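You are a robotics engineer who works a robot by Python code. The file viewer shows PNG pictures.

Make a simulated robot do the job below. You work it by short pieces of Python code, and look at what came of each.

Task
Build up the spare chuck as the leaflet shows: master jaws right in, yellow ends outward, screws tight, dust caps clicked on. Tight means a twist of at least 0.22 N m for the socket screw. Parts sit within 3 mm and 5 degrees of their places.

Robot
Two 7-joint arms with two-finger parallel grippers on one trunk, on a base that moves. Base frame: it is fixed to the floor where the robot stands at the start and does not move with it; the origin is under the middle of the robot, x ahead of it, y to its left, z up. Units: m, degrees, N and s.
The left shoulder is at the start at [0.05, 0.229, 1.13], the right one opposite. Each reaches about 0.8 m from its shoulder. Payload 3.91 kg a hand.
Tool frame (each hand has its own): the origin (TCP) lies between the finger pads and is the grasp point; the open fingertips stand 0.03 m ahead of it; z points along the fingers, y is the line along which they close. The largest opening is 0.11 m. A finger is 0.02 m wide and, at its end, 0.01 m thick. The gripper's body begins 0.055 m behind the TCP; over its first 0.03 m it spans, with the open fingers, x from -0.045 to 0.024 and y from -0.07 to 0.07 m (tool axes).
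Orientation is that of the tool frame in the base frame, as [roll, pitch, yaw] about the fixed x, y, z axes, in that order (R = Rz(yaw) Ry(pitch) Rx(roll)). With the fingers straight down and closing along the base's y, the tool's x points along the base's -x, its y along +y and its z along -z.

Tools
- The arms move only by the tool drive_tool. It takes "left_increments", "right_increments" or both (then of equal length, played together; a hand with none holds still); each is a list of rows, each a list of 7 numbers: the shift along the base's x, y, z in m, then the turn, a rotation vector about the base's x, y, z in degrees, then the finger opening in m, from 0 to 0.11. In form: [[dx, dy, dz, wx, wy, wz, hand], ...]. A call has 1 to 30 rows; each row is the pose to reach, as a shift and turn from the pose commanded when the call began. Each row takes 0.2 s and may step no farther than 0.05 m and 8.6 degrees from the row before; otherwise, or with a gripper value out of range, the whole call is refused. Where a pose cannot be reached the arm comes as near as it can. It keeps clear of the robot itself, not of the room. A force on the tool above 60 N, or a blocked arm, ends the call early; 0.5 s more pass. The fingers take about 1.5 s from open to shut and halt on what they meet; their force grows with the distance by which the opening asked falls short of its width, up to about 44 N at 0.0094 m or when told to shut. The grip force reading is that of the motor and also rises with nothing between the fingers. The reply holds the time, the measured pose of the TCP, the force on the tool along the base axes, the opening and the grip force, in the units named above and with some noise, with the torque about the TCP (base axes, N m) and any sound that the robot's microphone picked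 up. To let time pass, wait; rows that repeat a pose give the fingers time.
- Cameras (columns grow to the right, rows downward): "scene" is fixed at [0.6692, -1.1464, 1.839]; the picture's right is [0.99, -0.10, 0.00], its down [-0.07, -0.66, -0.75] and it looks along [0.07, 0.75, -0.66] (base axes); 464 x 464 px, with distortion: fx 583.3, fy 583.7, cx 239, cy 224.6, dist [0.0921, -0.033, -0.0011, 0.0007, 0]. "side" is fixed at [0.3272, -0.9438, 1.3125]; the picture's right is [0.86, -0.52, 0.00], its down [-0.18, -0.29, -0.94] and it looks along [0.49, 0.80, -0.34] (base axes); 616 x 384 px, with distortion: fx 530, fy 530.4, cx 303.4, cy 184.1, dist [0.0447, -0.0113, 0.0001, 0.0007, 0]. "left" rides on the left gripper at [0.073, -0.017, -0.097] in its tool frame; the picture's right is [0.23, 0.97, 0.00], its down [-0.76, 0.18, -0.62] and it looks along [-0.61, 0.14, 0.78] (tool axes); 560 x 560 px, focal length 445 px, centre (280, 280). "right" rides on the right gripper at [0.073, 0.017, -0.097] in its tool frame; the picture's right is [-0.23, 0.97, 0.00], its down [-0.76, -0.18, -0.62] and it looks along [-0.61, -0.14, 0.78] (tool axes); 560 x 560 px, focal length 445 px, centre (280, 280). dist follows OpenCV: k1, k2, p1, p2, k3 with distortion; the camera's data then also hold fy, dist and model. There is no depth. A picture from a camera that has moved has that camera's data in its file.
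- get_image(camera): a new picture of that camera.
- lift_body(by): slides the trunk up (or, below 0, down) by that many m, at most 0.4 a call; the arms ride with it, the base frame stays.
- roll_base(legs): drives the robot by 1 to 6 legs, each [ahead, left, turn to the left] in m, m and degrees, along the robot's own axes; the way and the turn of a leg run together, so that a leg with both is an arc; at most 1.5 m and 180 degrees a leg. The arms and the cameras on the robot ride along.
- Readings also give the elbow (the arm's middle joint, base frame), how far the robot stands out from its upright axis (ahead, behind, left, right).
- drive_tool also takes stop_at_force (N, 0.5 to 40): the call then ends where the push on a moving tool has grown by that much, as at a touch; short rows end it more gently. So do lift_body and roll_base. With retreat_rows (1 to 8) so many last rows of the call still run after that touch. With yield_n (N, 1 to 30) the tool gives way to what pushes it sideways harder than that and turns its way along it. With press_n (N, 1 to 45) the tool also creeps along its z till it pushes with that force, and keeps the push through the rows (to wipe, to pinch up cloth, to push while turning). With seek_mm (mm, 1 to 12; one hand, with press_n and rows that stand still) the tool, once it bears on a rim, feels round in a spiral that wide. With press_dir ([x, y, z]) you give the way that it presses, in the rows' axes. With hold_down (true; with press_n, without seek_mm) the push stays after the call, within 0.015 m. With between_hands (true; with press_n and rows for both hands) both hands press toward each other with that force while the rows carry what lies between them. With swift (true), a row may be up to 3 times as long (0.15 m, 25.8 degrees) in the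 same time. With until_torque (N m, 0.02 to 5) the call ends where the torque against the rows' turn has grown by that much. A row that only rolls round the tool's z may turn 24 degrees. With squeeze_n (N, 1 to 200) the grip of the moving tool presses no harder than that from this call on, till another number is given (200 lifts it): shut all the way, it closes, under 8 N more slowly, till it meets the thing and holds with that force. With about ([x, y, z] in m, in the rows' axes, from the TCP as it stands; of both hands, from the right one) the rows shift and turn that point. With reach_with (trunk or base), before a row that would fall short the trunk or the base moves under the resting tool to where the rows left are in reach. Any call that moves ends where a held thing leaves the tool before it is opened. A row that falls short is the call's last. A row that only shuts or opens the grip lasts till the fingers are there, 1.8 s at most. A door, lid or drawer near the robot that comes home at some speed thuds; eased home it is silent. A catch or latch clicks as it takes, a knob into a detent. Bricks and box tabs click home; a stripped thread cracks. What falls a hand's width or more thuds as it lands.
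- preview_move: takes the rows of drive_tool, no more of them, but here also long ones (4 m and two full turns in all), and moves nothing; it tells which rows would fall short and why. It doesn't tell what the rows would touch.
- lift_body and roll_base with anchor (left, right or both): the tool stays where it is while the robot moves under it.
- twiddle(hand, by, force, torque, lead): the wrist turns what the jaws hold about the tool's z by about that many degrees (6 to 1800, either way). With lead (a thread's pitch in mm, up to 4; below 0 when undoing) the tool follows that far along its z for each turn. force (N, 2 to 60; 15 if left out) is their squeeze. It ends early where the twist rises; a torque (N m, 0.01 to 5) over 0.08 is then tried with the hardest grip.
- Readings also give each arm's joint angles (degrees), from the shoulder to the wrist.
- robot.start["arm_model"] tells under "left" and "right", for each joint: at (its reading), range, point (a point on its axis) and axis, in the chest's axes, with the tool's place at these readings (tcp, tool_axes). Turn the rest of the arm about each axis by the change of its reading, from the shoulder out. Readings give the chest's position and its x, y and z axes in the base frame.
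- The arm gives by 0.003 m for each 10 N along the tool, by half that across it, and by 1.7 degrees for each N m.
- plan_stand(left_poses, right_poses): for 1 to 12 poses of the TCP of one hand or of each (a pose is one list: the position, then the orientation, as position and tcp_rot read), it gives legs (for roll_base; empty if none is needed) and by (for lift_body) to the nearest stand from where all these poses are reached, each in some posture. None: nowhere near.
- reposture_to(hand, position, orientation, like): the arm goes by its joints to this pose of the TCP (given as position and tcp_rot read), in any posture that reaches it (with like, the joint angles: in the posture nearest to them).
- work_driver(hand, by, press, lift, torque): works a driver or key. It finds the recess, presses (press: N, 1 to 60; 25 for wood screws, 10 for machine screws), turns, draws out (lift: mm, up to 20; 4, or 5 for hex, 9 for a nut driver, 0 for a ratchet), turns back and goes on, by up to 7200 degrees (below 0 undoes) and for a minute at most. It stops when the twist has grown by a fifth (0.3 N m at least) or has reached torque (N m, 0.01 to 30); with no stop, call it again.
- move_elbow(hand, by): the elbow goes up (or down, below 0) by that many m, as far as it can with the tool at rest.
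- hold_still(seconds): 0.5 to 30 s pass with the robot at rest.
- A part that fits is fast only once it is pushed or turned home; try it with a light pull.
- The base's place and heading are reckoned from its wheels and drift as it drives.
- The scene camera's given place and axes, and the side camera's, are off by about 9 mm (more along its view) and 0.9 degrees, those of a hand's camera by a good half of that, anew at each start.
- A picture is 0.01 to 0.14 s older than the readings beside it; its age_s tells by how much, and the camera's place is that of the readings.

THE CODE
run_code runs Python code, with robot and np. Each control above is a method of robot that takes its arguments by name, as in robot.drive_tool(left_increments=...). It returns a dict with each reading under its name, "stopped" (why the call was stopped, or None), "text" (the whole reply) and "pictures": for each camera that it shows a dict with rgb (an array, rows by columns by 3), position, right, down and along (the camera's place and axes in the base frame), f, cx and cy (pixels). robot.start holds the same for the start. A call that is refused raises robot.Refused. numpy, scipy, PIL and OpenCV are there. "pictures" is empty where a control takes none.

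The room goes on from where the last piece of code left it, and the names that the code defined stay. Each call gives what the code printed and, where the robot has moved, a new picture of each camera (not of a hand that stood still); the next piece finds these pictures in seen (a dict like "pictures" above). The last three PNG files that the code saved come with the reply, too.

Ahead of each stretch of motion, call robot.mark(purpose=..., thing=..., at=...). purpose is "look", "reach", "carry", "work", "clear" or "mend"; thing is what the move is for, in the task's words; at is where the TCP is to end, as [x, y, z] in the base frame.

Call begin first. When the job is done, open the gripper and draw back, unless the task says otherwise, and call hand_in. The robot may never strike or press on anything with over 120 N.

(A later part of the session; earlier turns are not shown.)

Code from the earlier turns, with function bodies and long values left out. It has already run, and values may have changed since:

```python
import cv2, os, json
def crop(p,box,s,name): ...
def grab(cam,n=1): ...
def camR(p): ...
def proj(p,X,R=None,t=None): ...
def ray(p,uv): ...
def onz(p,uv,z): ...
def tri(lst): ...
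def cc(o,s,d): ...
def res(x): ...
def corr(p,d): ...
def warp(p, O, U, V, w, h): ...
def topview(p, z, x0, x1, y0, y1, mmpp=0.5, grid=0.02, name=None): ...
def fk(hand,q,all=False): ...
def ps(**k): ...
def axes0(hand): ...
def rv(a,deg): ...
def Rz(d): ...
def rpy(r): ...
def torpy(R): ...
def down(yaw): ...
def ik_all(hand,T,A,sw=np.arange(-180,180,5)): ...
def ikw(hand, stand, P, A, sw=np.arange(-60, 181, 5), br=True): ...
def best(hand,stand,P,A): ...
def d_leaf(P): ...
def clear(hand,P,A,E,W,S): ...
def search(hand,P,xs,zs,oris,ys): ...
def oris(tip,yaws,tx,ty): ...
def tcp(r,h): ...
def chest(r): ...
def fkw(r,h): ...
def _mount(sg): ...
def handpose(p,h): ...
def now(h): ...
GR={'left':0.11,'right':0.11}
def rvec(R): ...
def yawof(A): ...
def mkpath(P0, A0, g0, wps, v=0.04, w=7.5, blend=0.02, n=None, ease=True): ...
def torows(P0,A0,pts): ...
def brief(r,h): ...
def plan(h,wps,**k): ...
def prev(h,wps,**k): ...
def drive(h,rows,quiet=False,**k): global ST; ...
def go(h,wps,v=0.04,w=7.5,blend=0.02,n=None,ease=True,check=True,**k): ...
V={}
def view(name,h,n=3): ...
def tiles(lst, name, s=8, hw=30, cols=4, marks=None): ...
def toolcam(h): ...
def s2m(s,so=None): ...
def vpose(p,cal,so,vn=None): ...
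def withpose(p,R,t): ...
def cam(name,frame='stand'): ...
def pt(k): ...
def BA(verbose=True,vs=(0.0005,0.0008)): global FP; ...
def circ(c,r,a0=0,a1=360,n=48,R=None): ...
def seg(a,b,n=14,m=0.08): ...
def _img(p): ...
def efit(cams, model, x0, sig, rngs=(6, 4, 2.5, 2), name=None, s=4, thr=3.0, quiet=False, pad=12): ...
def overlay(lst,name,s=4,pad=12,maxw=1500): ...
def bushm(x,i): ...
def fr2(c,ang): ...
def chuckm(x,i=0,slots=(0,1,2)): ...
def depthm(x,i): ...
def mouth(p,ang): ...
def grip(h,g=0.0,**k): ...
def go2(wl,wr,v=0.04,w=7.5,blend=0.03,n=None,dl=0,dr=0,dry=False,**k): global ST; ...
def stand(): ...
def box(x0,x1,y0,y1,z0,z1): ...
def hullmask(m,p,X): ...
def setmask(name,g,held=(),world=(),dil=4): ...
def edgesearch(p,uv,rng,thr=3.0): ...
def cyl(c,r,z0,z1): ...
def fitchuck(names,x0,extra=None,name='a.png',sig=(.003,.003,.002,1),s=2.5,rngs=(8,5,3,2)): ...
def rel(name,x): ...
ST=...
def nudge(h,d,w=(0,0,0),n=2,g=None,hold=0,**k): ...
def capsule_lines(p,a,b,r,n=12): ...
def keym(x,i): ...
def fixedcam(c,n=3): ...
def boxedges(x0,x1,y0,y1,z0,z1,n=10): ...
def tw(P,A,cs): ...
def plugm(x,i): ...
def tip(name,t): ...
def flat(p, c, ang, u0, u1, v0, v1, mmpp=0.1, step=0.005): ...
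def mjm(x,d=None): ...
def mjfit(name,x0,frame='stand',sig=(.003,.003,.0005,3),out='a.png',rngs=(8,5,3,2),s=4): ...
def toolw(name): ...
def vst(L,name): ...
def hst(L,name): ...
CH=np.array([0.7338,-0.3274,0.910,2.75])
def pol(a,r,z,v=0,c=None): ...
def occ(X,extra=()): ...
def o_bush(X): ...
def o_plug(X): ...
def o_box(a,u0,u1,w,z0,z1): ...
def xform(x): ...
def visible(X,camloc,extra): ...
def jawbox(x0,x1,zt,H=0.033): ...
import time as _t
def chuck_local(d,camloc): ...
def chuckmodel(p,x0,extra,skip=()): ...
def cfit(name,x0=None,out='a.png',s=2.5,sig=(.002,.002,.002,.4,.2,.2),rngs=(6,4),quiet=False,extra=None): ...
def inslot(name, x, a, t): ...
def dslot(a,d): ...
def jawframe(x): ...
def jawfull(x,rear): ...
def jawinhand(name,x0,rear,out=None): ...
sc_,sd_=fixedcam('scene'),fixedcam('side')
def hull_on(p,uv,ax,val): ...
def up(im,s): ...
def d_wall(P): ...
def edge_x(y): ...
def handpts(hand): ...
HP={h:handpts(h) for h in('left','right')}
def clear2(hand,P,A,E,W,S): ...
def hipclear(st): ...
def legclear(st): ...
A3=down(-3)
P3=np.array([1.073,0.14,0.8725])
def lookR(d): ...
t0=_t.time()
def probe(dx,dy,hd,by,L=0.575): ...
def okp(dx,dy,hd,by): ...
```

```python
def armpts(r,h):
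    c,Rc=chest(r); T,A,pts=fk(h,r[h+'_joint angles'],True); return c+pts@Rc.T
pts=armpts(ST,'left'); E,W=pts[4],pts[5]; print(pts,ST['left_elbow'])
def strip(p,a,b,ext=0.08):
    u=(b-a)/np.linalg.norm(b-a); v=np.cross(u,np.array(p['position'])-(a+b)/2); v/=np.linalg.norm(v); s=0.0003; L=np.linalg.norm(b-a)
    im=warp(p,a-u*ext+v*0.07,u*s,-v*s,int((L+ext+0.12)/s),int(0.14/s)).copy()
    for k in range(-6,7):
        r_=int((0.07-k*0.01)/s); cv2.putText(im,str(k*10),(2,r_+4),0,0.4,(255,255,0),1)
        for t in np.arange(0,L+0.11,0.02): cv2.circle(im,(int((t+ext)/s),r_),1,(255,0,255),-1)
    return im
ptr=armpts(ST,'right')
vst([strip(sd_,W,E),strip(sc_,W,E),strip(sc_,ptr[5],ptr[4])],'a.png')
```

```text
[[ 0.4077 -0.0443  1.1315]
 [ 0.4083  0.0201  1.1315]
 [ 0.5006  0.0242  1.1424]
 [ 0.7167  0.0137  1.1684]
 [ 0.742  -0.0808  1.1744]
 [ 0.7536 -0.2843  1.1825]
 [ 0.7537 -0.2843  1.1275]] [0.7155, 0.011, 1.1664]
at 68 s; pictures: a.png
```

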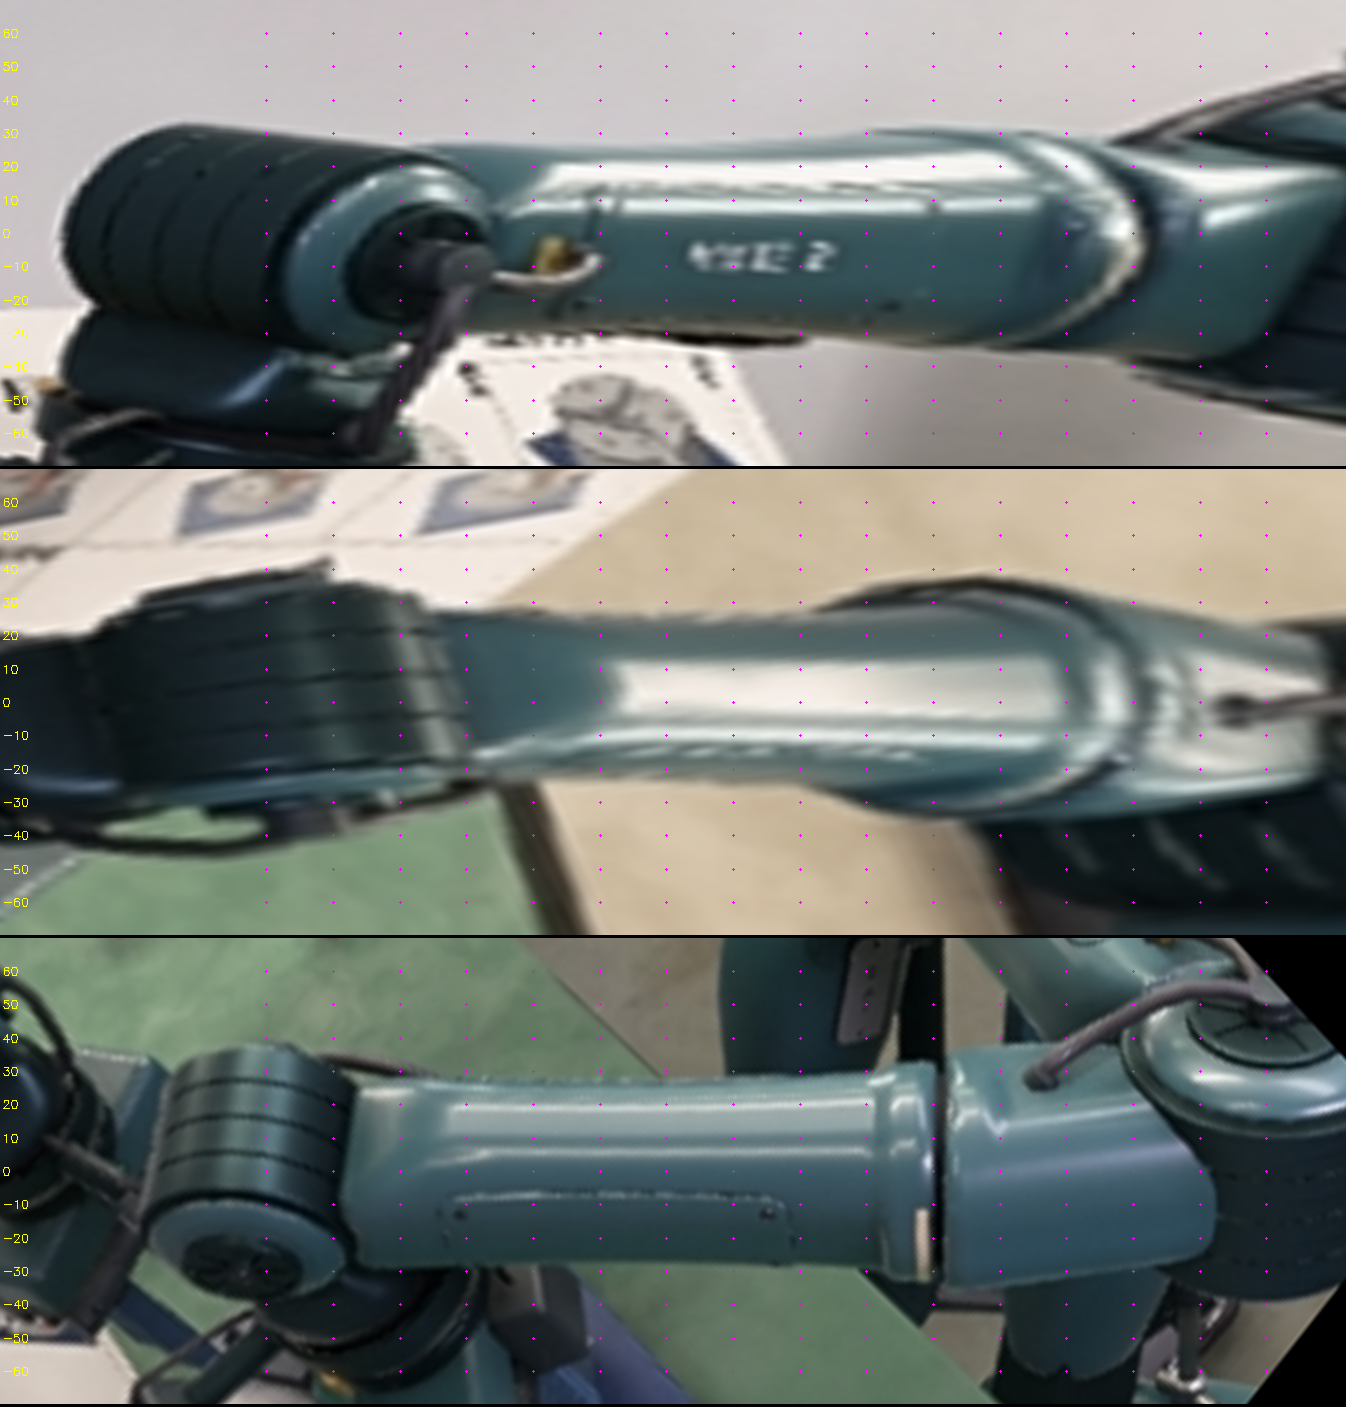

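```python
def fkall(hand,st,q):
    T,A,p=fk(hand,q,True); R=Rz(st[2]); c=np.array([st[0],st[1],st[3]]); return c+R@T,R@A,c+p@R.T
T1=np.linspace(0,1,21)[:,None]; RF=np.interp(T1[:,0],[0,0.1,0.15,0.8,1],[0.034,0.033,0.030,0.030,0.036])
def armspheres(p):
    t=np.linspace(0,1,6)[:,None]
    X=np.r_[p[5]+T1*(p[4]-p[5]),p[4]+t*(p[3]-p[4]),p[3]+t*(p[2]-p[3])]; return X,np.r_[RF,np.linspace(0.038,0.055,6),np.linspace(0.055,0.05,6)]
def clear3(hand,P,A,p):
    hp,hr=HP[hand]; Xh=P+hp@A.T; Xa,ra=armspheres(p)
    return np.array([(d_leaf(Xa)-ra).min(),(d_leaf(Xh)-hr).min(),(d_wall(Xh)-hr).min()])
def safe_x(y,hd,z):
    h=np.radians(abs(hd-2.9)); return edge_x(y)-(0.113*abs(np.cos(h))+0.18*np.sin(h))-(0.012 if z>1.16 else 0.004)
def bestclear(hand,st,P,A,mm=6):
    bb=None
    for s,q,E,W,S,m in ikw(hand,st,P,A,np.arange(-45,61,5),br=False):
        if m<mm or q[5]<0: continue
        c=clear3(hand,*fkall(hand,st,q))
        if bb is None or c[0]>bb[0][0]: bb=(c.round(3),s,q.round(0),round(m))
    return bb
Pk=np.array([1.072,0.045,0.8545])
for hd in(-55,-65,-75,-85):
    for z in(1.08,1.13,1.2):
        for y in(-0.03,-0.005):
            st=(safe_x(y,hd,z),y,hd,z)
            print(np.round(st,3),'leg %.3f'%legclear(st),bestclear('left',st,P3,A3),bestclear('left',st,Pk,down(0)))
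```

```text
[  0.299  -0.03  -55.      1.08 ] leg 0.042 (array([0.004, 0.053, 0.026]), np.int64(-10), array([-50., 129., -44.,  53.,  11.,  62., 164.]), 8) (array([-0.012,  0.056,  0.033]), np.int64(25), array([ -47.,  122.,  -11.,   56.,  -29.,   61., -165.]), 7)
[  0.298  -0.005 -55.      1.08 ] leg 0.027 (array([0.004, 0.053, 0.026]), np.int64(-15), array([-54., 133., -45.,  54.,  17.,  62., 164.]), 8) (array([-0.011,  0.056,  0.033]), np.int64(20), array([ -51.,  126.,  -11.,   55.,  -23.,   60., -165.]), 7)
[  0.299  -0.03  -55.      1.13 ] leg 0.042 (array([0.012, 0.053, 0.026]), np.int64(-10), array([-58., 126., -37.,  51.,  12.,  57., 164.]), 8) (array([-0.004,  0.056,  0.033]), np.int64(25), array([ -58.,  119.,   -3.,   53.,  -30.,   57., -165.]), 7)
[  0.298  -0.005 -55.      1.13 ] leg 0.027 (array([0.011, 0.053, 0.026]), np.int64(-20), array([117.,  48., 139.,  52.,  24.,  58., 161.]), 8) (array([-0.015,  0.056,  0.033]), np.int64(-40), array([103.,  34., 132.,  52.,  46.,  62., 165.]), 7)
[  0.291  -0.03  -55.      1.2  ] leg 0.048 (array([0.006, 0.053, 0.026]), np.int64(-40), array([ 93.,  51., 139.,  40.,  45.,  61., 154.]), 8) (array([-0.01 ,  0.056,  0.033]), np.int64(45), array([  88.,   68., -135.,   41.,  -51.,   61., -162.]), 10)
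[  0.29   -0.005 -55.      1.2  ] leg 0.033 (array([0.007, 0.053, 0.026]), np.int64(-40), array([ 93.,  48., 139.,  41.,  46.,  61., 156.]), 8) (array([-0.01 ,  0.056,  0.033]), np.int64(45), array([  87.,   64., -134.,   39.,  -51.,   61., -160.]), 12)
[  0.303  -0.03  -65.      1.08 ] leg 0.040 (array([0.009, 0.053, 0.026]), np.int64(0), array([-24., 119., -63.,  57.,   0.,  59., 165.]), 7) (array([-0.005,  0.056,  0.033]), np.int64(-20), array([-50., 131., -55.,  62.,  24.,  57., 165.]), 7)
[  0.301  -0.005 -65.      1.08 ] leg 0.024 (array([0.01 , 0.053, 0.026]), np.int64(-5), array([-31., 122., -60.,  59.,   6.,  58., 164.]), 8) (array([-0.006,  0.056,  0.033]), np.int64(25), array([ -24.,  116.,  -36.,   62.,  -30.,   58., -165.]), 7)
[  0.303  -0.03  -65.      1.13 ] leg 0.040 (array([0.017, 0.053, 0.026]), np.int64(-10), array([140.,  64., 122.,  55.,  12.,  55., 159.]), 13) (array([0.003, 0.056, 0.033]), np.int64(-20), array([122.,  53., 132.,  60.,  25.,  53., 165.]), 7)
[  0.301  -0.005 -65.      1.13 ] leg 0.024 (array([0.018, 0.053, 0.026]), np.int64(-10), array([137.,  61., 126.,  57.,  12.,  54., 161.]), 11) (array([0.002, 0.056, 0.033]), np.int64(25), array([ -34.,  112.,  -28.,   60.,  -31.,   54., -164.]), 8)
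[  0.295  -0.03  -65.      1.2  ] leg 0.046 (array([0.019, 0.053, 0.026]), np.int64(0), array([-56., 105., -33.,  45.,   0.,  53., 165.]), 7) (array([0.   , 0.056, 0.033]), np.int64(-35), array([ 97.,  54., 140.,  50.,  43.,  54., 160.]), 7)
[  0.293  -0.005 -65.      1.2  ] leg 0.030 (array([0.018, 0.053, 0.026]), np.int64(-25), array([107.,  64., 141.,  47.,  30.,  55., 155.]), 6) (array([-0.003,  0.056,  0.033]), np.int64(-40), array([ 95.,  49., 138.,  49.,  48.,  56., 161.]), 9)
[  0.312  -0.03  -75.      1.08 ] leg 0.033 (array([0.012, 0.053, 0.026]), np.int64(-10), array([ -7., 117., -93.,  59.,  12.,  59., 154.]), 18) (array([0.002, 0.056, 0.033]), np.int64(-15), array([151.,  58., 107.,  67.,  19.,  53., 163.]), 9)
[  0.311  -0.005 -75.      1.08 ] leg 0.017 (array([0.014, 0.053, 0.026]), np.int64(-10), array([-12., 119., -88.,  61.,  12.,  57., 157.]), 15) (array([0.002, 0.056, 0.033]), np.int64(-15), array([147.,  56., 111.,  68.,  19.,  53., 165.]), 7)
[  0.312  -0.03  -75.      1.13 ] leg 0.033 (array([0.02 , 0.053, 0.026]), np.int64(-15), array([-15., 111., -90.,  57.,  18.,  55., 151.]), 21) (array([0.01 , 0.056, 0.033]), np.int64(-10), array([-30., 116., -68.,  65.,  13.,  48., 166.]), 6)
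[  0.311  -0.005 -75.      1.13 ] leg 0.017 (array([0.021, 0.053, 0.026]), np.int64(-5), array([ -8., 112., -86.,  60.,   6.,  53., 160.]), 12) (array([0.009, 0.056, 0.033]), np.int64(-15), array([-40., 119., -63.,  65.,  20.,  49., 165.]), 7)
[  0.304  -0.03  -75.      1.2  ] leg 0.039 (array([0.023, 0.053, 0.026]), np.int64(-15), array([154.,  80., 102.,  48.,  18.,  53., 153.]), 16) (array([0.013, 0.056, 0.033]), np.int64(-15), array([-56., 108., -48.,  55.,  20.,  47., 164.]), 8)
[  0.303  -0.005 -75.      1.2  ] leg 0.023 (array([0.025, 0.053, 0.026]), np.int64(-15), array([144.,  78., 112.,  50.,  19.,  51., 155.]), 17) (array([0.012, 0.056, 0.033]), np.int64(-20), array([116.,  68., 136.,  56.,  26.,  48., 163.]), 9)
[  0.328  -0.03  -85.      1.08 ] leg 0.022 (array([0.013, 0.053, 0.026]), np.int64(-10), array([  21.,  119., -124.,   59.,   12.,   59.,  150.]), 22) (array([0.006, 0.056, 0.033]), np.int64(-5), array([   6.,  120., -102.,   70.,    6.,   51.,  165.]), 7)
[  0.327  -0.005 -85.      1.08 ] leg 0.005 (array([0.016, 0.053, 0.026]), np.int64(-10), array([  15.,  119., -118.,   62.,   12.,   57.,  152.]), 20) (array([0.007, 0.056, 0.033]), np.int64(-10), array([ -5., 120., -96.,  71.,  13.,  51., 164.]), 8)
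[  0.328  -0.03  -85.      1.13 ] leg 0.022 (array([0.021, 0.053, 0.026]), np.int64(-10), array([  27.,  114., -130.,   57.,   12.,   54.,  150.]), 17) (array([0.014, 0.056, 0.033]), np.int64(-15), array([  -5.,  113., -100.,   68.,   20.,   48.,  157.]), 15)
[  0.327  -0.005 -85.      1.13 ] leg 0.005 (array([0.023, 0.053, 0.026]), np.int64(-5), array([  25.,  115., -122.,   61.,    6.,   52.,  155.]), 17) (array([0.014, 0.056, 0.033]), np.int64(-10), array([ -5., 114., -95.,  69.,  14.,  46., 163.]), 9)
[  0.32  -0.03 -85.     1.2 ] leg 0.027 (array([0.017, 0.053, 0.026]), np.int64(-45), array([  -6.,   93., -127.,   48.,   52.,   60.,  136.]), 20) (array([0.018, 0.056, 0.033]), np.int64(-10), array([   7.,  102., -107.,   58.,   14.,   45.,  162.]), 10)
[  0.319  -0.005 -85.      1.2  ] leg 0.011 (array([0.027, 0.053, 0.026]), np.int64(-10), array([  40.,  104., -141.,   51.,   13.,   50.,  153.]), 6) (array([0.019, 0.056, 0.033]), np.int64(-10), array([ -6., 102., -94.,  60.,  14.,  44., 164.]), 8)
at 68 s; pictures: none, as the robot has not moved
```

```python
def arcleg(to):
    x,y,hd=ST['robot x, y, heading']; th=np.radians(to[2]-hd); d=(Rz(hd).T@np.array([to[0]-x,to[1]-y,0]))[:2]
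    Vm=np.eye(2) if abs(th)<1e-6 else np.array([[np.sin(th),-(1-np.cos(th))],[1-np.cos(th),np.sin(th)]])/th
    v=np.linalg.solve(Vm,d); return [float(v[0]),float(v[1]),float(to[2]-hd)]
leg=arcleg((0.309,-0.025,-80)); print(leg)
for t in np.linspace(0,1,6):
    th=np.radians(leg[2]*t); Vm=np.eye(2)*t if t==0 else np.array([[np.sin(th),-(1-np.cos(th))],[1-np.cos(th),np.sin(th)]])/np.radians(leg[2])
    p=np.array([0.357,-0.21])+Vm@leg[:2]; st=(p[0],p[1],leg[2]*t,1.13); print(np.round(st,3),round(safe_x(p[1],st[2],1.13)-p[0],3),round(hipclear(st),3),best('left',st,now('left')[0],now('left')[1]))
robot.mark(purpose='reach',thing='third master jaw',at=[1.075,0.14,1.17])
r=robot.roll_base(legs=[leg],anchor='left'); ST=r; print(r['text'])
```

```text
[-0.16955157297129173, 0.12001718405941786, -79.5]
[ 0.357 -0.21  -0.     1.13 ] 0.042 0.157 (80, [102, 3, -93, 89, -78, 88, -31], 25, 5, 115)
[  0.327  -0.182 -15.9     1.13 ] 0.028 0.152 (65, [113, 15, -109, 94, -68, 77, -29], 37, 20, 115)
[  0.306  -0.146 -31.8     1.13 ] 0.017 0.124 (70, [113, 32, -111, 100, -72, 79, -22], 35, 35, 115)
[  0.295  -0.106 -47.7     1.13 ] 0.01 0.091 (75, [115, 49, -113, 107, -75, 82, -15], 32, 50, 115)
[  0.296  -0.065 -63.6     1.13 ] 0.008 0.056 (80, [124, 67, -120, 115, -78, 86, -10], 26, -35, 110)
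[  0.308  -0.025 -79.5     1.13 ] 0.011 0.022 (95, [101, 88, -91, 122, -84, 99, -4], 16, -50, 110)
time: 78.9
left_position: [0.7655, -0.2648, 0.9914]
left_tcp_rot: [-179.9, -0.2, -114.3]
left_wrist_force: [0.1, 0.5, 0.4]
left_wrist_torque: [0.0, 0.02, -0.01]
left_grip_width: 0.042
left_gripper_force: 0.0
left_joint angles: [96.5, 89.1, -86.4, 121.6, -84.7, 98.4, -4.3]
left_elbow: [0.848, 0.0213, 1.1344]
right_position: [0.0405, -0.4298, 1.0816]
right_tcp_rot: [-179.9, -0.1, -46.8]
right_wrist_force: [0.6, 0.0, -0.5]
right_wrist_torque: [0.02, -0.01, -0.01]
right_grip_width: 0.0408
right_gripper_force: 0.0
right_joint angles: [122.0, 78.9, -96.5, 119.8, -71.6, 108.3, 13.1]
right_elbow: [-0.1865, -0.2598, 1.1729]
trunk travel left (down, up): [-0.351, 0.152]
robot x, y, heading: [0.3078, -0.0251, -77.1]
stands out: [0.433, 0.295, 0.6, 0.592]
chest position: [0.3054, -0.0263, 1.1302]
chest axes: [[0.2206, -0.9754, 0.0], [0.9754, 0.2206, -0.0002], [0.0003, 0.0, 1.0]]
at 79 s; pictures: scene, right, left, side
```

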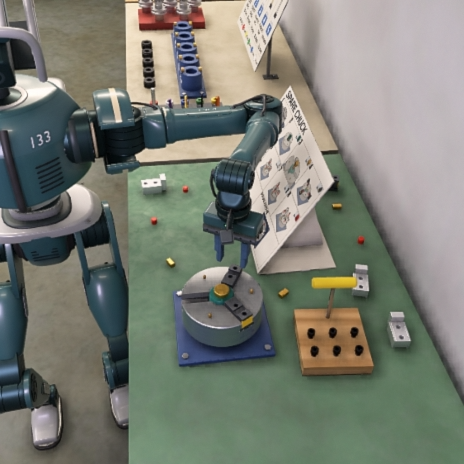

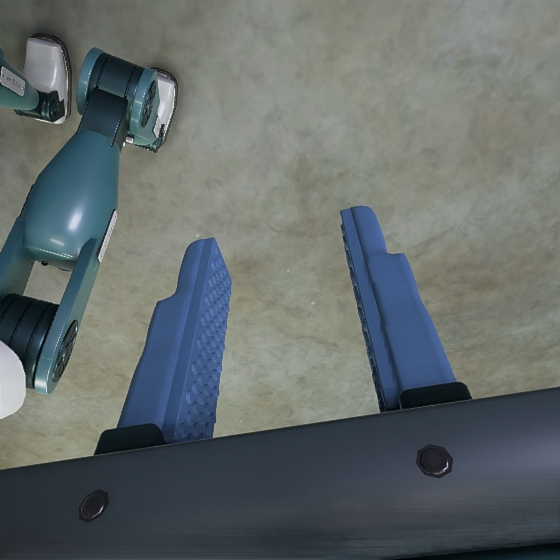

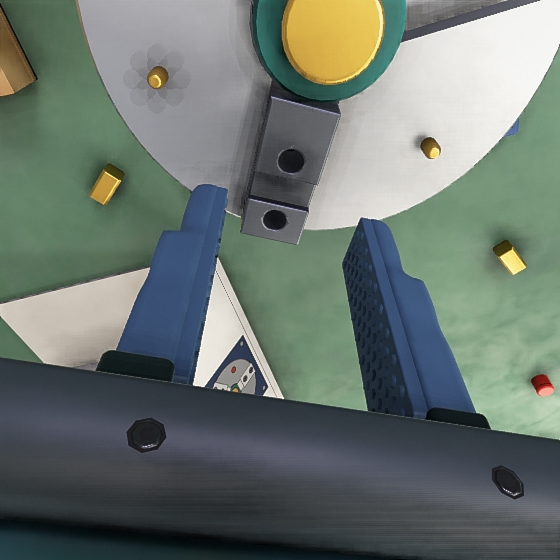

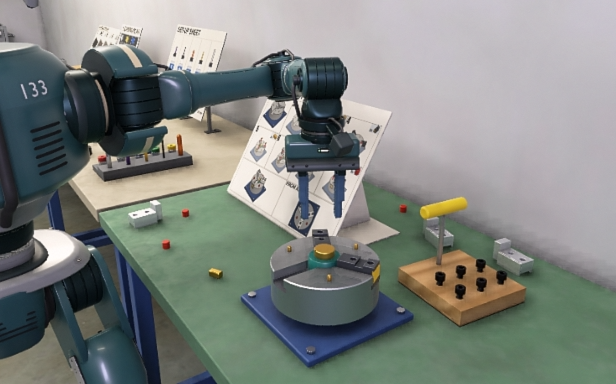

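```python
XF=[np.eye(3),np.zeros(3)]   # reckoned -> map (map = frame of the first stand at the bench)
def tomap(p):
    R,t=XF; return withpose(p,R@camR(p),R@np.array(p['position'])+t)
def torec(P): R,t=XF; return R.T@(np.array(P)-t)
def now(h): return handpose(tomap(robot.get_image(camera=h)['pictures'][h]),h)
def view(name,h,n=3):
    p=tomap(grab(h,n)); p['hand']=h; p['stand']=1; V[name]=p; return p
def chest(r): R,t=XF; return R@np.array(r['chest position'])+t,R@np.array(r['chest axes']).T
def rrows(rows):
    R=XF[0].T; return [[round(float(a),5) for a in list(R@np.array(r[:3]))+list(R@np.array(r[3:6]))+[r[6]]] for r in rows]
def rkw(k):
    k=dict(k)
    for a in('press_dir','about'):
        if a in k: k[a]=(XF[0].T@np.array(k[a])).tolist()
    return k
def mark(purpose,thing,at): robot.mark(purpose=purpose,thing=thing,at=[round(float(a),4) for a in torec(at)])
def pv(h,rows): return robot.preview_move(**{h+'_increments':rrows(rows)})['text']
def brief(r,h):
    if r.get('stopped'): print('STOP:',r['stopped'][:110])
    R,t=XF; print(r['time'],h,'pos',(R@np.array(r[h+'_position'])+t).round(4),'F',(R@np.array(r[h+'_wrist_force'])).round(1),'T',(R@np.array(r[h+'_wrist_torque'])).round(2),'grip',r[h+'_grip_width'],r[h+'_gripper_force'],'q',np.round(r[h+'_joint angles']).astype(int).tolist())
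    known=('time','left_','right_','trunk travel','robot x','stands out','chest ','left joints allow','right joints allow','stopped in row')
    ex=[l for l in r['text'].split('\n') if not l.startswith(known)]
    if ex: print('  >>',ex)
def drive(h,rows,quiet=False,**k):
    global ST
    r=robot.drive_tool(**{h+'_increments':rrows(rows)},**rkw(k)); GR[h]=rows[-1][6]; ST=r
    if not quiet or r['stopped']: brief(r,h)
    return r
def go(h,wps,v=0.04,w=7.5,blend=0.02,n=None,ease=True,check=True,dry=False,**k):
    P0,A0=now(h); pts=mkpath(P0,A0,GR[h],wps,v=v,w=w,blend=blend,n=n,ease=ease)
    if len(pts)>30 or dry:
        sub=pts[::-1][::int(np.ceil(len(pts)/30))][::-1]; t=pv(h,torows(P0,A0,sub))
        if dry or('short' in t and check): print('NOT MOVED:',len(pts),t); return None
    while pts:
        part,pts=pts[:30],pts[30:]; rows=torows(P0,A0,part)
        if check:
            t=pv(h,rows)
            if 'short' in t: print('NOT MOVED:',t); return None
        r=drive(h,rows,quiet=bool(pts),**k); P0,A0=part[-1][:2]
        if r['stopped']: break
    P,A=now(h); print('  cam-tcp',P,'yaw %.2f'%yawof(A),'z-axis',A[:,2])
    return r
def go2(wl,wr,v=0.04,w=7.5,blend=0.03,dl=0,dr=0,dry=False,**k):
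    global ST
    B={h:now(h) for h in('left','right')}
    pl=mkpath(*B['left'],GR['left'],wl,v=v,w=w,blend=blend); pr=mkpath(*B['right'],GR['right'],wr,v=v,w=w,blend=blend)
    pl=[(*B['left'],GR['left'])]*dl+pl; pr=[(*B['right'],GR['right'])]*dr+pr
    N=max(len(pl),len(pr)); pl+=[pl[-1]]*(N-len(pl)); pr+=[pr[-1]]*(N-len(pr))
    while pl:
        a,b=pl[:30],pr[:30]; pl,pr=pl[30:],pr[30:]
        kw=dict(left_increments=rrows(torows(*B['left'],a)),right_increments=rrows(torows(*B['right'],b)))
        t=robot.preview_move(**kw)['text']
        if 'short' in t or dry: print('NOT MOVED:',N,t); return None
        r=robot.drive_tool(**kw,**k); ST=r; GR['left']=a[-1][2]; GR['right']=b[-1][2]; B={'left':a[-1][:2],'right':b[-1][:2]}
        if r['stopped']: break
    for h in('left','right'):
        brief(r,h); P,A=now(h); print('  cam-tcp',P,'yaw %.2f'%yawof(A),'z-axis',A[:,2])
    return r
def shiftXF(frm,to,dyaw):
    # what is now at map point frm shall be at to; turn by dyaw about it
    D=Rz(dyaw); frm=np.array([frm[0],frm[1],0]); to=np.array([to[0],to[1],0]); XF[:]=[D@XF[0],D@(XF[1]-frm)+to]
setmask('l16',0.042); EX=[o_bush,o_plug,o_box(-60,0.024,0.086,0.0145,-0.03,0.0135),o_box(60,0.024,0.086,0.0145,-0.03,0.0135)]
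x16=cfit('l16',out=None)
view('l17','left'); P,A=now('left'); P16,A16=handpose(V['l16'],'left')
shiftXF(P,P16+dslot(60,[4,0,0]),yawof(A16)-yawof(A)); view('l17','left'); setmask('l17',0.042)
x=cfit('l17',rngs=(10,6,4)); shiftXF(x,CH,CH[3]-x[3]); view('l17','left'); setmask('l17',0.042); x=cfit('l17')
print(np.round(stand(),4),hipclear(stand()))
tiles([(V['l17'],proj(cam('l17'),pt(k))[0],k) for k in('key1','key2','cap2','lf0')],'b.png',s=6,hw=25)
```

```text
efit [0.7325, -0.32647, 0.91153, 2.80759, 0.02224, 0.00994] sd [0.0001, 7e-05, 0.00028, 0.06768, 0.18849, 0.19449] n 56 med 0.08 in1 1.00
efit [0.73085, -0.327, 0.91178, 1.9793, 0.04706, 0.02069] sd [0.0001, 7e-05, 0.00028, 0.06561, 0.19056, 0.19489] n 51 med 0.05 in1 1.00
efit [0.7338, -0.3274, 0.91178, 2.74956, 0.0471, 0.01929] sd [0.0001, 7e-05, 0.00028, 0.06562, 0.19072, 0.19476] n 51 med 0.06 in1 1.00
[  0.309   -0.024  -79.3494   1.1302] 0.020943041684467145
at 79 s; pictures: a.png, b.png
```

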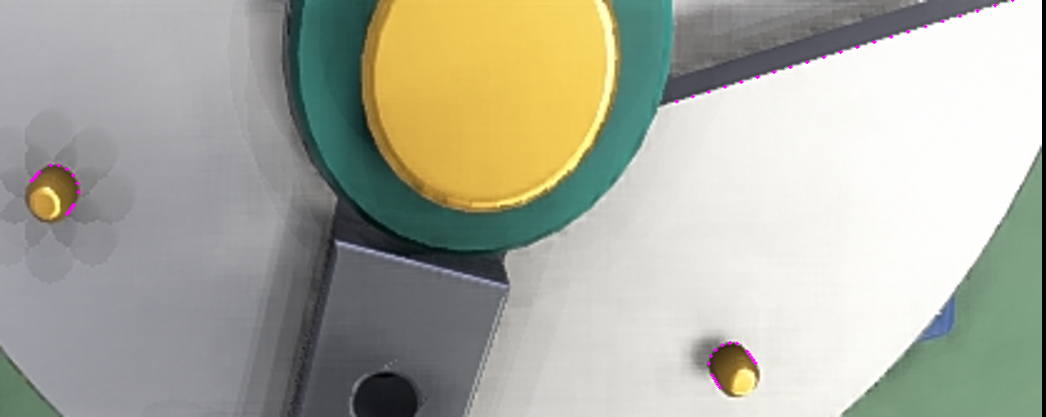

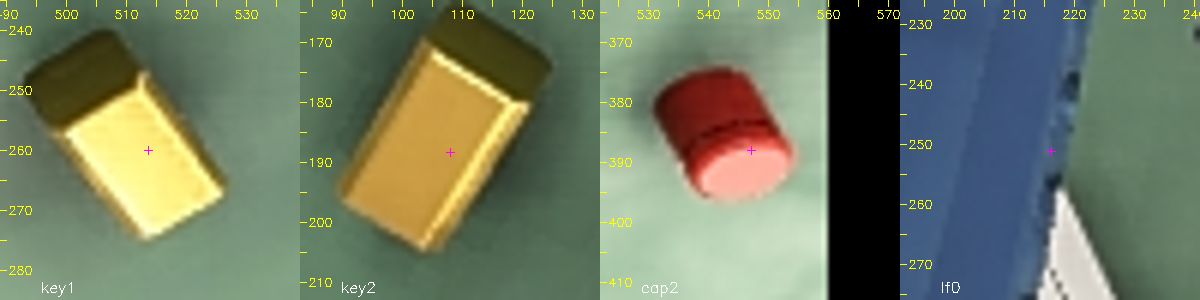

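```python
st=stand(); st=(st[0],st[1],st[2],st[3]+0.05)
for P in([1.065,0.14,1.15],[1.073,0.14,1.0],[1.073,0.14,0.8725]):
    print(P)
    for s,q,E,W,S,m in ikw('left',st,P,down(-3),[90,60,30,15,0,-15,-30],br=False):
        if q[5]>0: print('  ',s,q.round(0),E.round(3),round(m),clear3('left',*fkall('left',st,q)).round(3))
print(best('left',st,[1.065,0.14,1.15],down(-30)))
```

```text
[1.065, 0.14, 1.15]
   30 [ 27. 132. -88.  49. -29.  84. 171.] [0.767 0.099 1.352] 1 [0.234 0.097 0.034]
   15 [ 18. 132. -95.  49. -15.  82. 165.] [0.773 0.074 1.362] 7 [0.237 0.097 0.034]
   0 [   9.  131. -101.   49.    0.   81.  159.] [0.78  0.047 1.365] 13 [0.239 0.097 0.034]
   -15 [  -0.  129. -108.   49.   15.   82.  153.] [0.79  0.021 1.362] 18 [0.238 0.097 0.034]
   -30 [ -10.  127. -115.   49.   29.   84.  147.] [ 0.801 -0.003  1.352] 20 [0.235 0.097 0.034]
[1.073, 0.14, 1.0]
   -30 [164.  64.  74.  56.  33.  66. 144.] [ 0.831 -0.004  1.295] 6 [0.114 0.016 0.026]
   15 [  26.  121. -103.   56.  -17.   63.  167.] [0.801 0.087 1.307] 5 [0.114 0.016 0.026]
   0 [  13.  120. -105.   56.    0.   62.  159.] [0.811 0.056 1.311] 13 [0.115 0.016 0.026]
   -15 [  -1.  118. -106.   56.   17.   63.  151.] [0.821 0.025 1.307] 21 [0.115 0.016 0.026]
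   -30 [ -16.  116. -106.   56.   33.   66.  144.] [ 0.831 -0.004  1.295] 28 [0.114 0.016 0.026]
[1.073, 0.14, 0.8725]
   -30 [153.  79.  88.  50.  36.  56. 144.] [0.849 0.009 1.215] 17 [0.02  0.053 0.026]
   15 [  48.  108. -124.   50.  -18.   53.  167.] [0.826 0.091 1.226] 5 [0.019 0.053 0.026]
   0 [  29.  105. -120.   50.    0.   52.  159.] [0.835 0.063 1.23 ] 13 [0.022 0.053 0.026]
   -15 [   4.  102. -109.   50.   18.   53.  151.] [0.843 0.036 1.226] 21 [0.022 0.053 0.026]
   -30 [-27. 101. -92.  50.  36.  56. 144.] [0.849 0.009 1.215] 28 [0.02  0.053 0.026]
(-60, [152, 59, 53, 49, 56, 93, 110], 18, -60, -35)
at 79 s; pictures: none, as the robot has not moved
```

```python
mark('reach','third master jaw',[1.06,0.14,1.16])
r=robot.lift_body(by=0.05); ST=r; print(r['stopped'],np.round(stand(),4))
wps=[([0.80,-0.22,1.13],down(120),None),([0.89,-0.09,1.17],down(200),None),([1.0,0.06,1.17],down(280),None),([1.06,0.14,1.16],down(330),0.044)]
go('left',wps,v=0.035,w=8.0,blend=0.04)
view('l18','left'); print(clear3('left',*fkall('left',stand(),ST['left_joint angles'])))
```

```text
None [  0.3095  -0.0234 -79.3494   1.1814]
88.4 left pos [1.0609 0.1394 1.1608] F [-0.  -0.2 -0.4] T [0.   0.01 0.02] grip 0.044 0.0 q [48, 130, -70, 49, -61, 96, 154]
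  cam-tcp [1.0614 0.1398 1.1609] yaw -30.30 z-axis [-0.0028  0.006  -1.    ]
[0.2257 0.0879 0.0316]
at 88 s; pictures: scene, right, left, side
```

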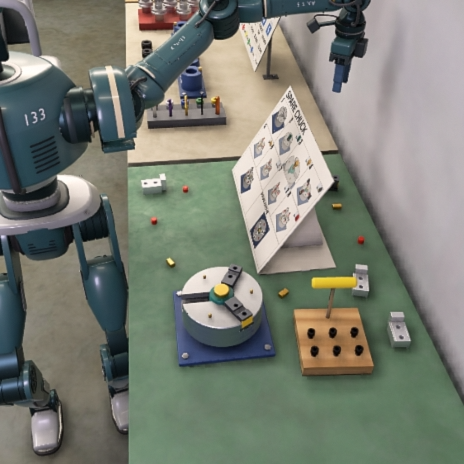

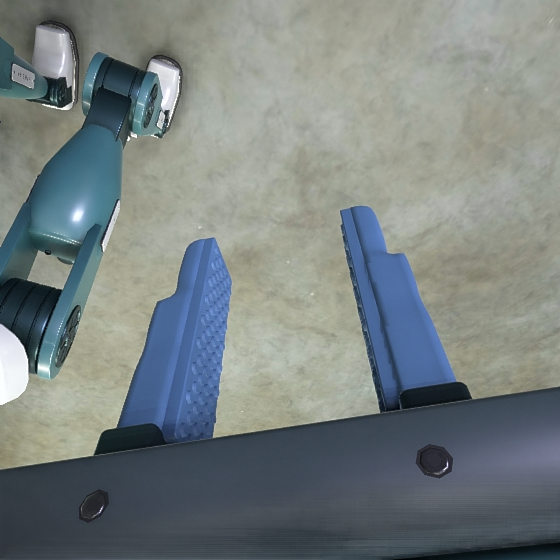

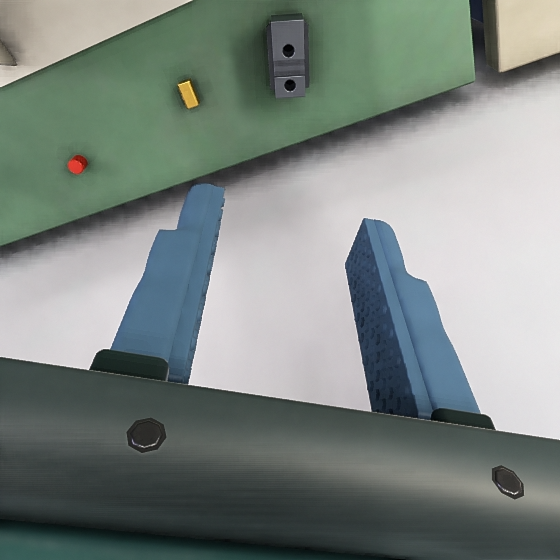

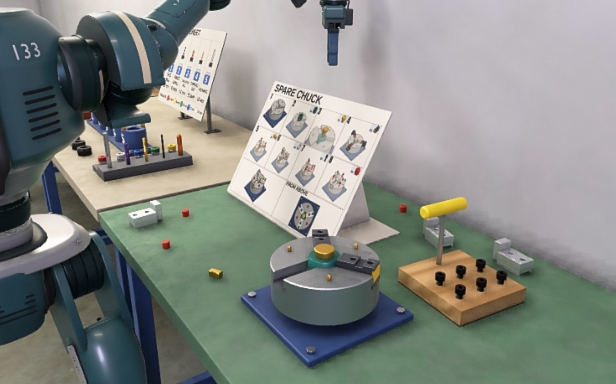

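```python
p=cam('l18'); hi,ho=onz(p,(288.7,50.5),0.8525),onz(p,(289.7,85.5),0.8525); u=(ho-hi)/np.linalg.norm(ho-hi); print(hi,ho)
m3=mjfit('l18',np.r_[hi-0.0216*u,np.degrees(np.arctan2(u[1],u[0]))],rngs=(3,2),s=6)
k3=onz(p,(189,95),0.8295); print('k3',k3,'cap3',onz(p,(76.5,166),0.8315),pt('cap3'))
vst([flat(cam('r10'),pt('key1'),125,-0.03,0.03,-0.015,0.015,0.06),flat(cam('l14'),pt('key2'),45,-0.03,0.03,-0.015,0.015,0.06),flat(p,k3,0,-0.03,0.03,-0.015,0.015,0.06)],'b.png')
```

```text
[1.0649 0.1435 0.8525] [1.0914 0.1366 0.8525]
efit [1.04398, 0.14836, 0.85254, -13.63592] sd [0.00014, 0.00018, 0.00048, 0.29084] n 108 med 0.24 in1 1.00
k3 [1.0782 0.0444 0.8295] cap3 [ 1.1079 -0.0926  0.8315] [ 1.1027 -0.0918  0.8315]
at 88 s; pictures: a.png, b.png
```

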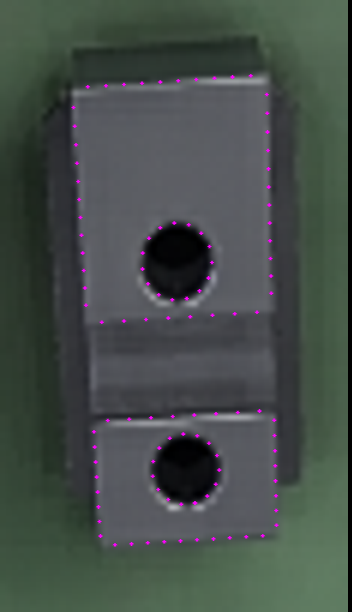

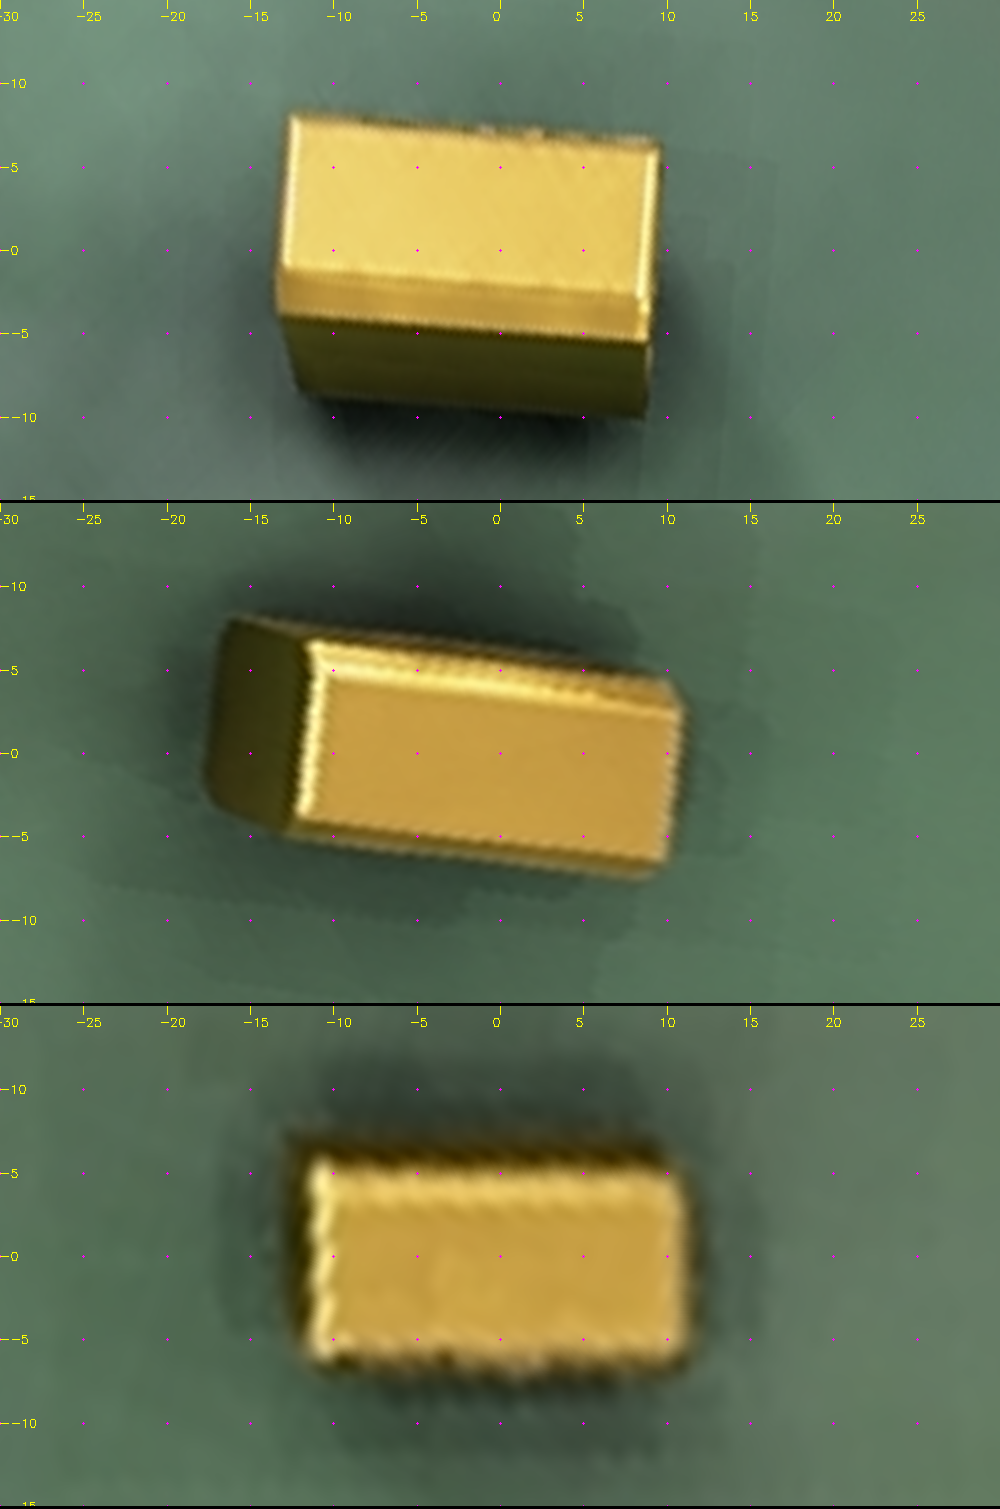

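```python
def armclear(h='left'):
    c=clear3(h,*fkall(h,stand(),ST[h+'_joint angles'])); print('clear arm/hand/wall',c.round(4)); return c
r=robot.move_elbow(hand='left',by=0.06); ST=r; brief(r,'left')
g3=fr2(m3[:3],m3[3])(0.027,0,0); g3[2]=0.8725
mark('reach','third master jaw',g3)
go('left',[([1.08,0.142,1.09],down(-16),None),([1.08,0.142,0.99],down(m3[3]),None),([1.074,0.142,0.94],None,None)],v=0.035); armclear()
view('l19','left'); setmask('l19',0.044); m3=mjfit('l19',m3)
```

```text
89.8 left pos [1.0613 0.1396 1.1604] F [-1.  -0.2  0. ] T [ 0.01 -0.02  0.  ] grip 0.044 0.0 q [22, 133, -90, 49, -23, 84, 141]
92.0 left pos [1.0721 0.1424 0.939 ] F [-0.1 -0.2 -0.2] T [-0.03 -0.02 -0.02] grip 0.044 0.0 q [32, 115, -110, 56, -16, 57, 156]
  cam-tcp [1.0722 0.1438 0.9414] yaw -13.17 z-axis [-0.0001 -0.0031 -1.    ]
clear arm/hand/wall [0.0688 0.0176 0.0229]
efit [1.04335, 0.15046, 0.85413, -13.20774] sd [0.00015, 0.0001, 0.00034, 0.16824] n 107 med 0.30 in1 0.97
at 92 s; pictures: scene, left, side, a.png
```

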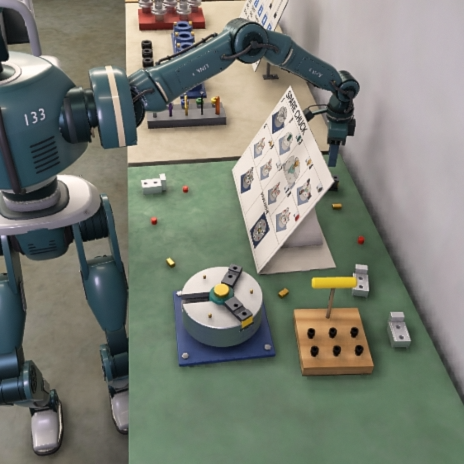

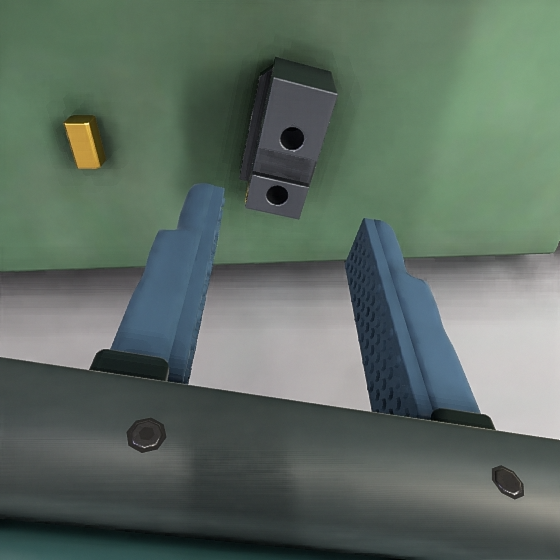

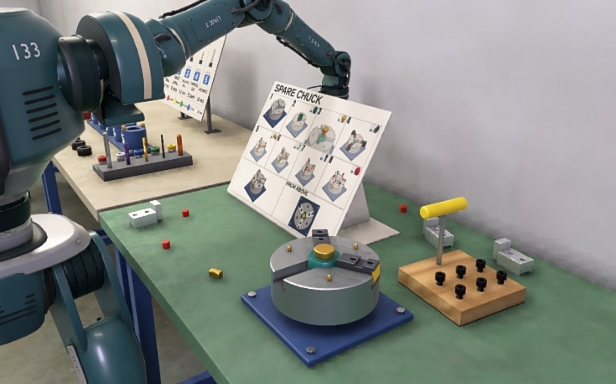

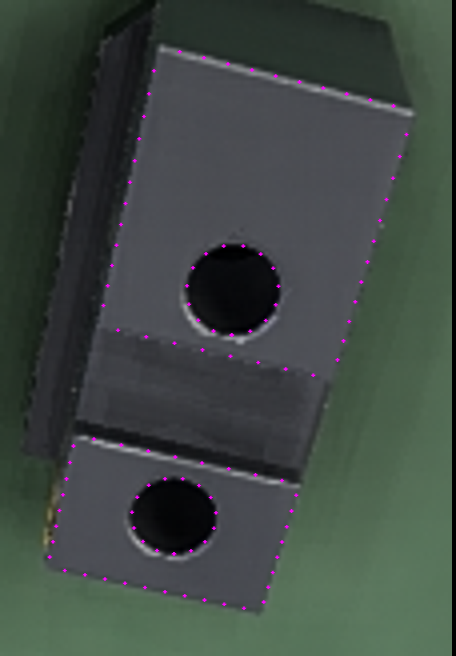

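```python
g3=fr2(m3[:3],m3[3])(0.028,0,0); g3[2]=m3[2]+0.0205
go('left',[(g3+[0,0,0.02],down(m3[3]),0.042),(g3,None,None)],v=0.02); armclear()
view('l20','left'); setmask('l20',0.042); a=mjfit('l20',m3,sig=(.003,.003,.002,3),out=None); P,A=handpose(V['l20'],'left'); print(A.T@(fr2(a[:3],a[3])(0.028,0,0)-P),a[3]-yawof(A))
hst([np.array(crop(fixedcam('side'),(240,30,380,150),5,'a.png')),np.array(crop(fixedcam('scene'),(250,50,380,190),5,'a.png'))],'a.png')
```

```text
93.5 left pos [1.0708 0.1415 0.8738] F [ 0.3  0.5 -0.3] T [0.   0.03 0.03] grip 0.0419 0.0 q [38, 107, -122, 52, -9, 52, 153]
  cam-tcp [1.0701 0.1419 0.8738] yaw -13.25 z-axis [-0.0014 -0.0033 -1.    ]
clear arm/hand/wall [0.0232 0.0489 0.0244]
efit [1.04231, 0.14948, 0.8527, -13.46778] sd [0.00013, 7e-05, 0.0002, 0.12188] n 108 med 0.24 in1 0.95
[0.0008 0.0009 0.0211] -0.22019836915517566
at 94 s; pictures: scene, left, side, a.png
```

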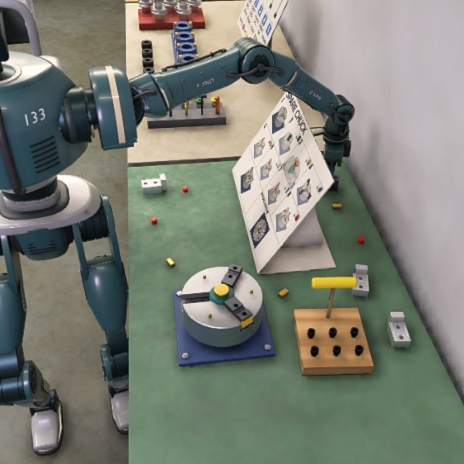

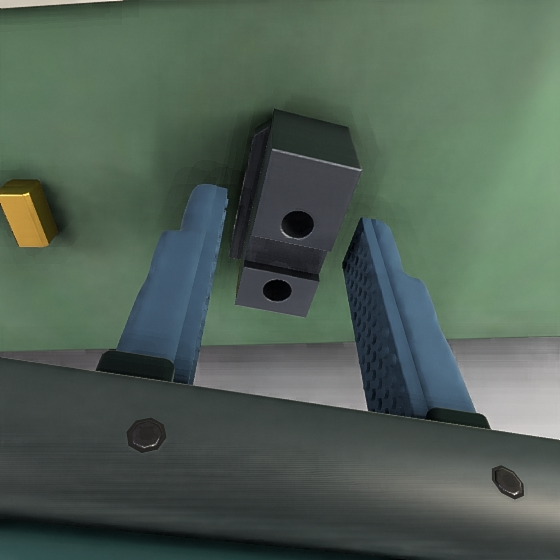

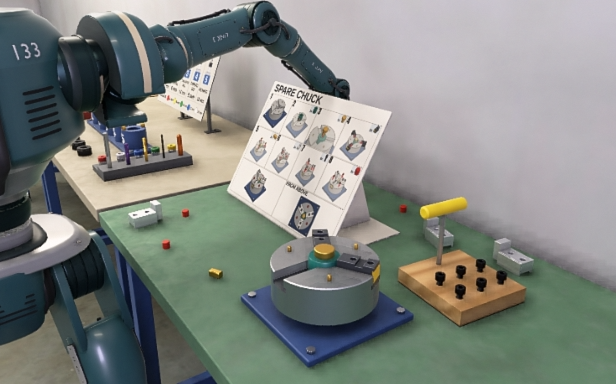

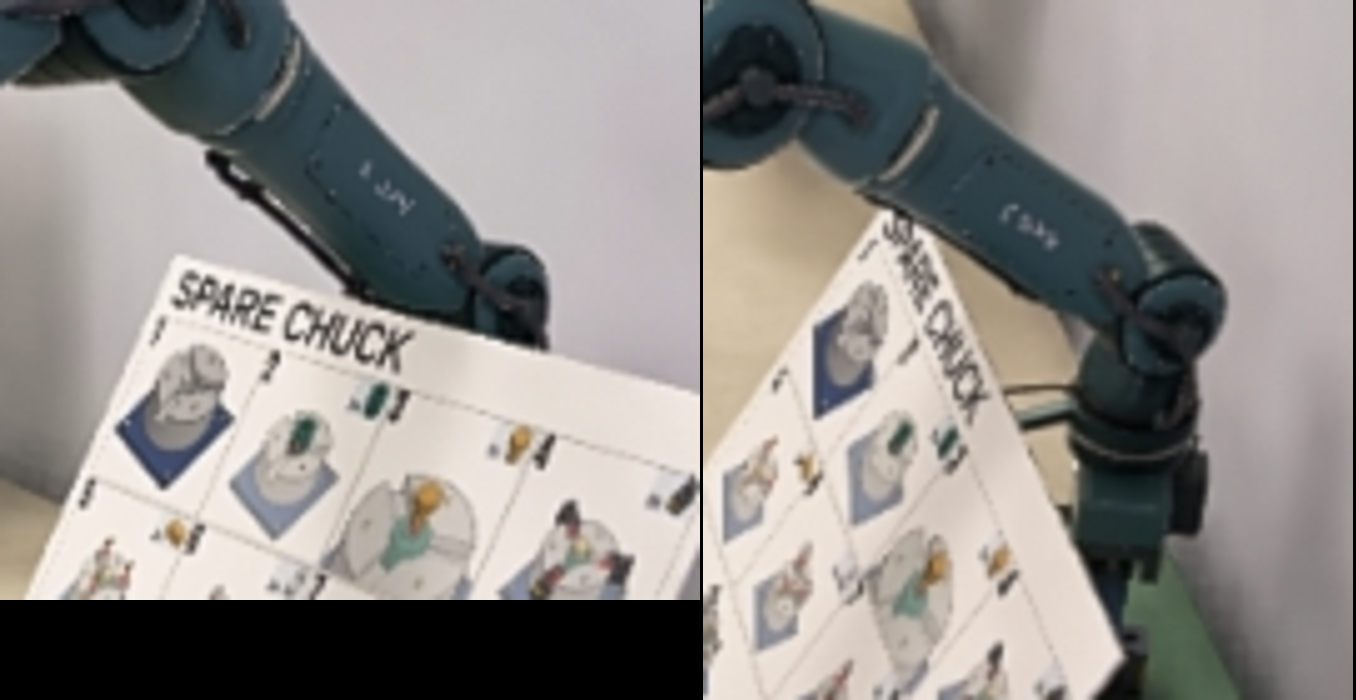

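```python
drive('left',[[0,0.0005,-0.0006,0,0,0,0.034],[0,0.0005,-0.0006,0,0,0,0.0]])
view('l21','left'); jl,fl=jawinhand('l21',[-0.028,0,-0.0205,0,0],False)
mark('carry','third master jaw',pol(180,0.12,0.945))
wps=[([1.078,0.142,0.93],None,None),([1.08,0.14,1.09],down(-16),None),([1.06,0.12,1.17],down(-30),None),([0.92,-0.04,1.165],down(-75),None),([0.70,-0.27,1.05],down(-150),None),(pol(180,0.127,1.0),down(-177.25),None),(pol(180,0.1215,0.9455),None,None)]
go('left',wps,v=0.04,w=8,blend=0.02,dry=True)
for s,q,E,W,S,m in ikw('left',stand(),pol(180,0.1215,0.9455),down(-177.25),[120,90,60,30,0],br=False):
    if q[5]>0: print(s,q.round(0),E.round(3),round(m))
```

```text
94.6 left pos [1.0691 0.1431 0.8743] F [ 0.1 -1.4  0. ] T [0.06 0.03 0.02] grip 0.026 44.2 q [39, 107, -122, 52, -9, 52, 152]
efit [-0.02875, 0.00025, -0.02069, -0.28885, 0.03556] sd [9e-05, 0.0001, 0.00018, 0.1439, 0.12227] n 93 med 0.13 in1 1.00
NOT MOVED: 30 every row is in reach
120 [  37.   51.  -37.  126. -112.  113.  138.] [ 0.798 -0.123  1.027] 2
90 [ 81.  63. -89. 126. -98.  86. 145.] [ 0.836 -0.134  1.157] 18
60 [ 125.   51. -142.  126.  -85.   59.  145.] [ 0.806 -0.16   1.287] 5
60 [-55. 129.  38. 126. -85.  59. 145.] [ 0.806 -0.16   1.287] 11
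at 95 s; pictures: scene, left, side
```

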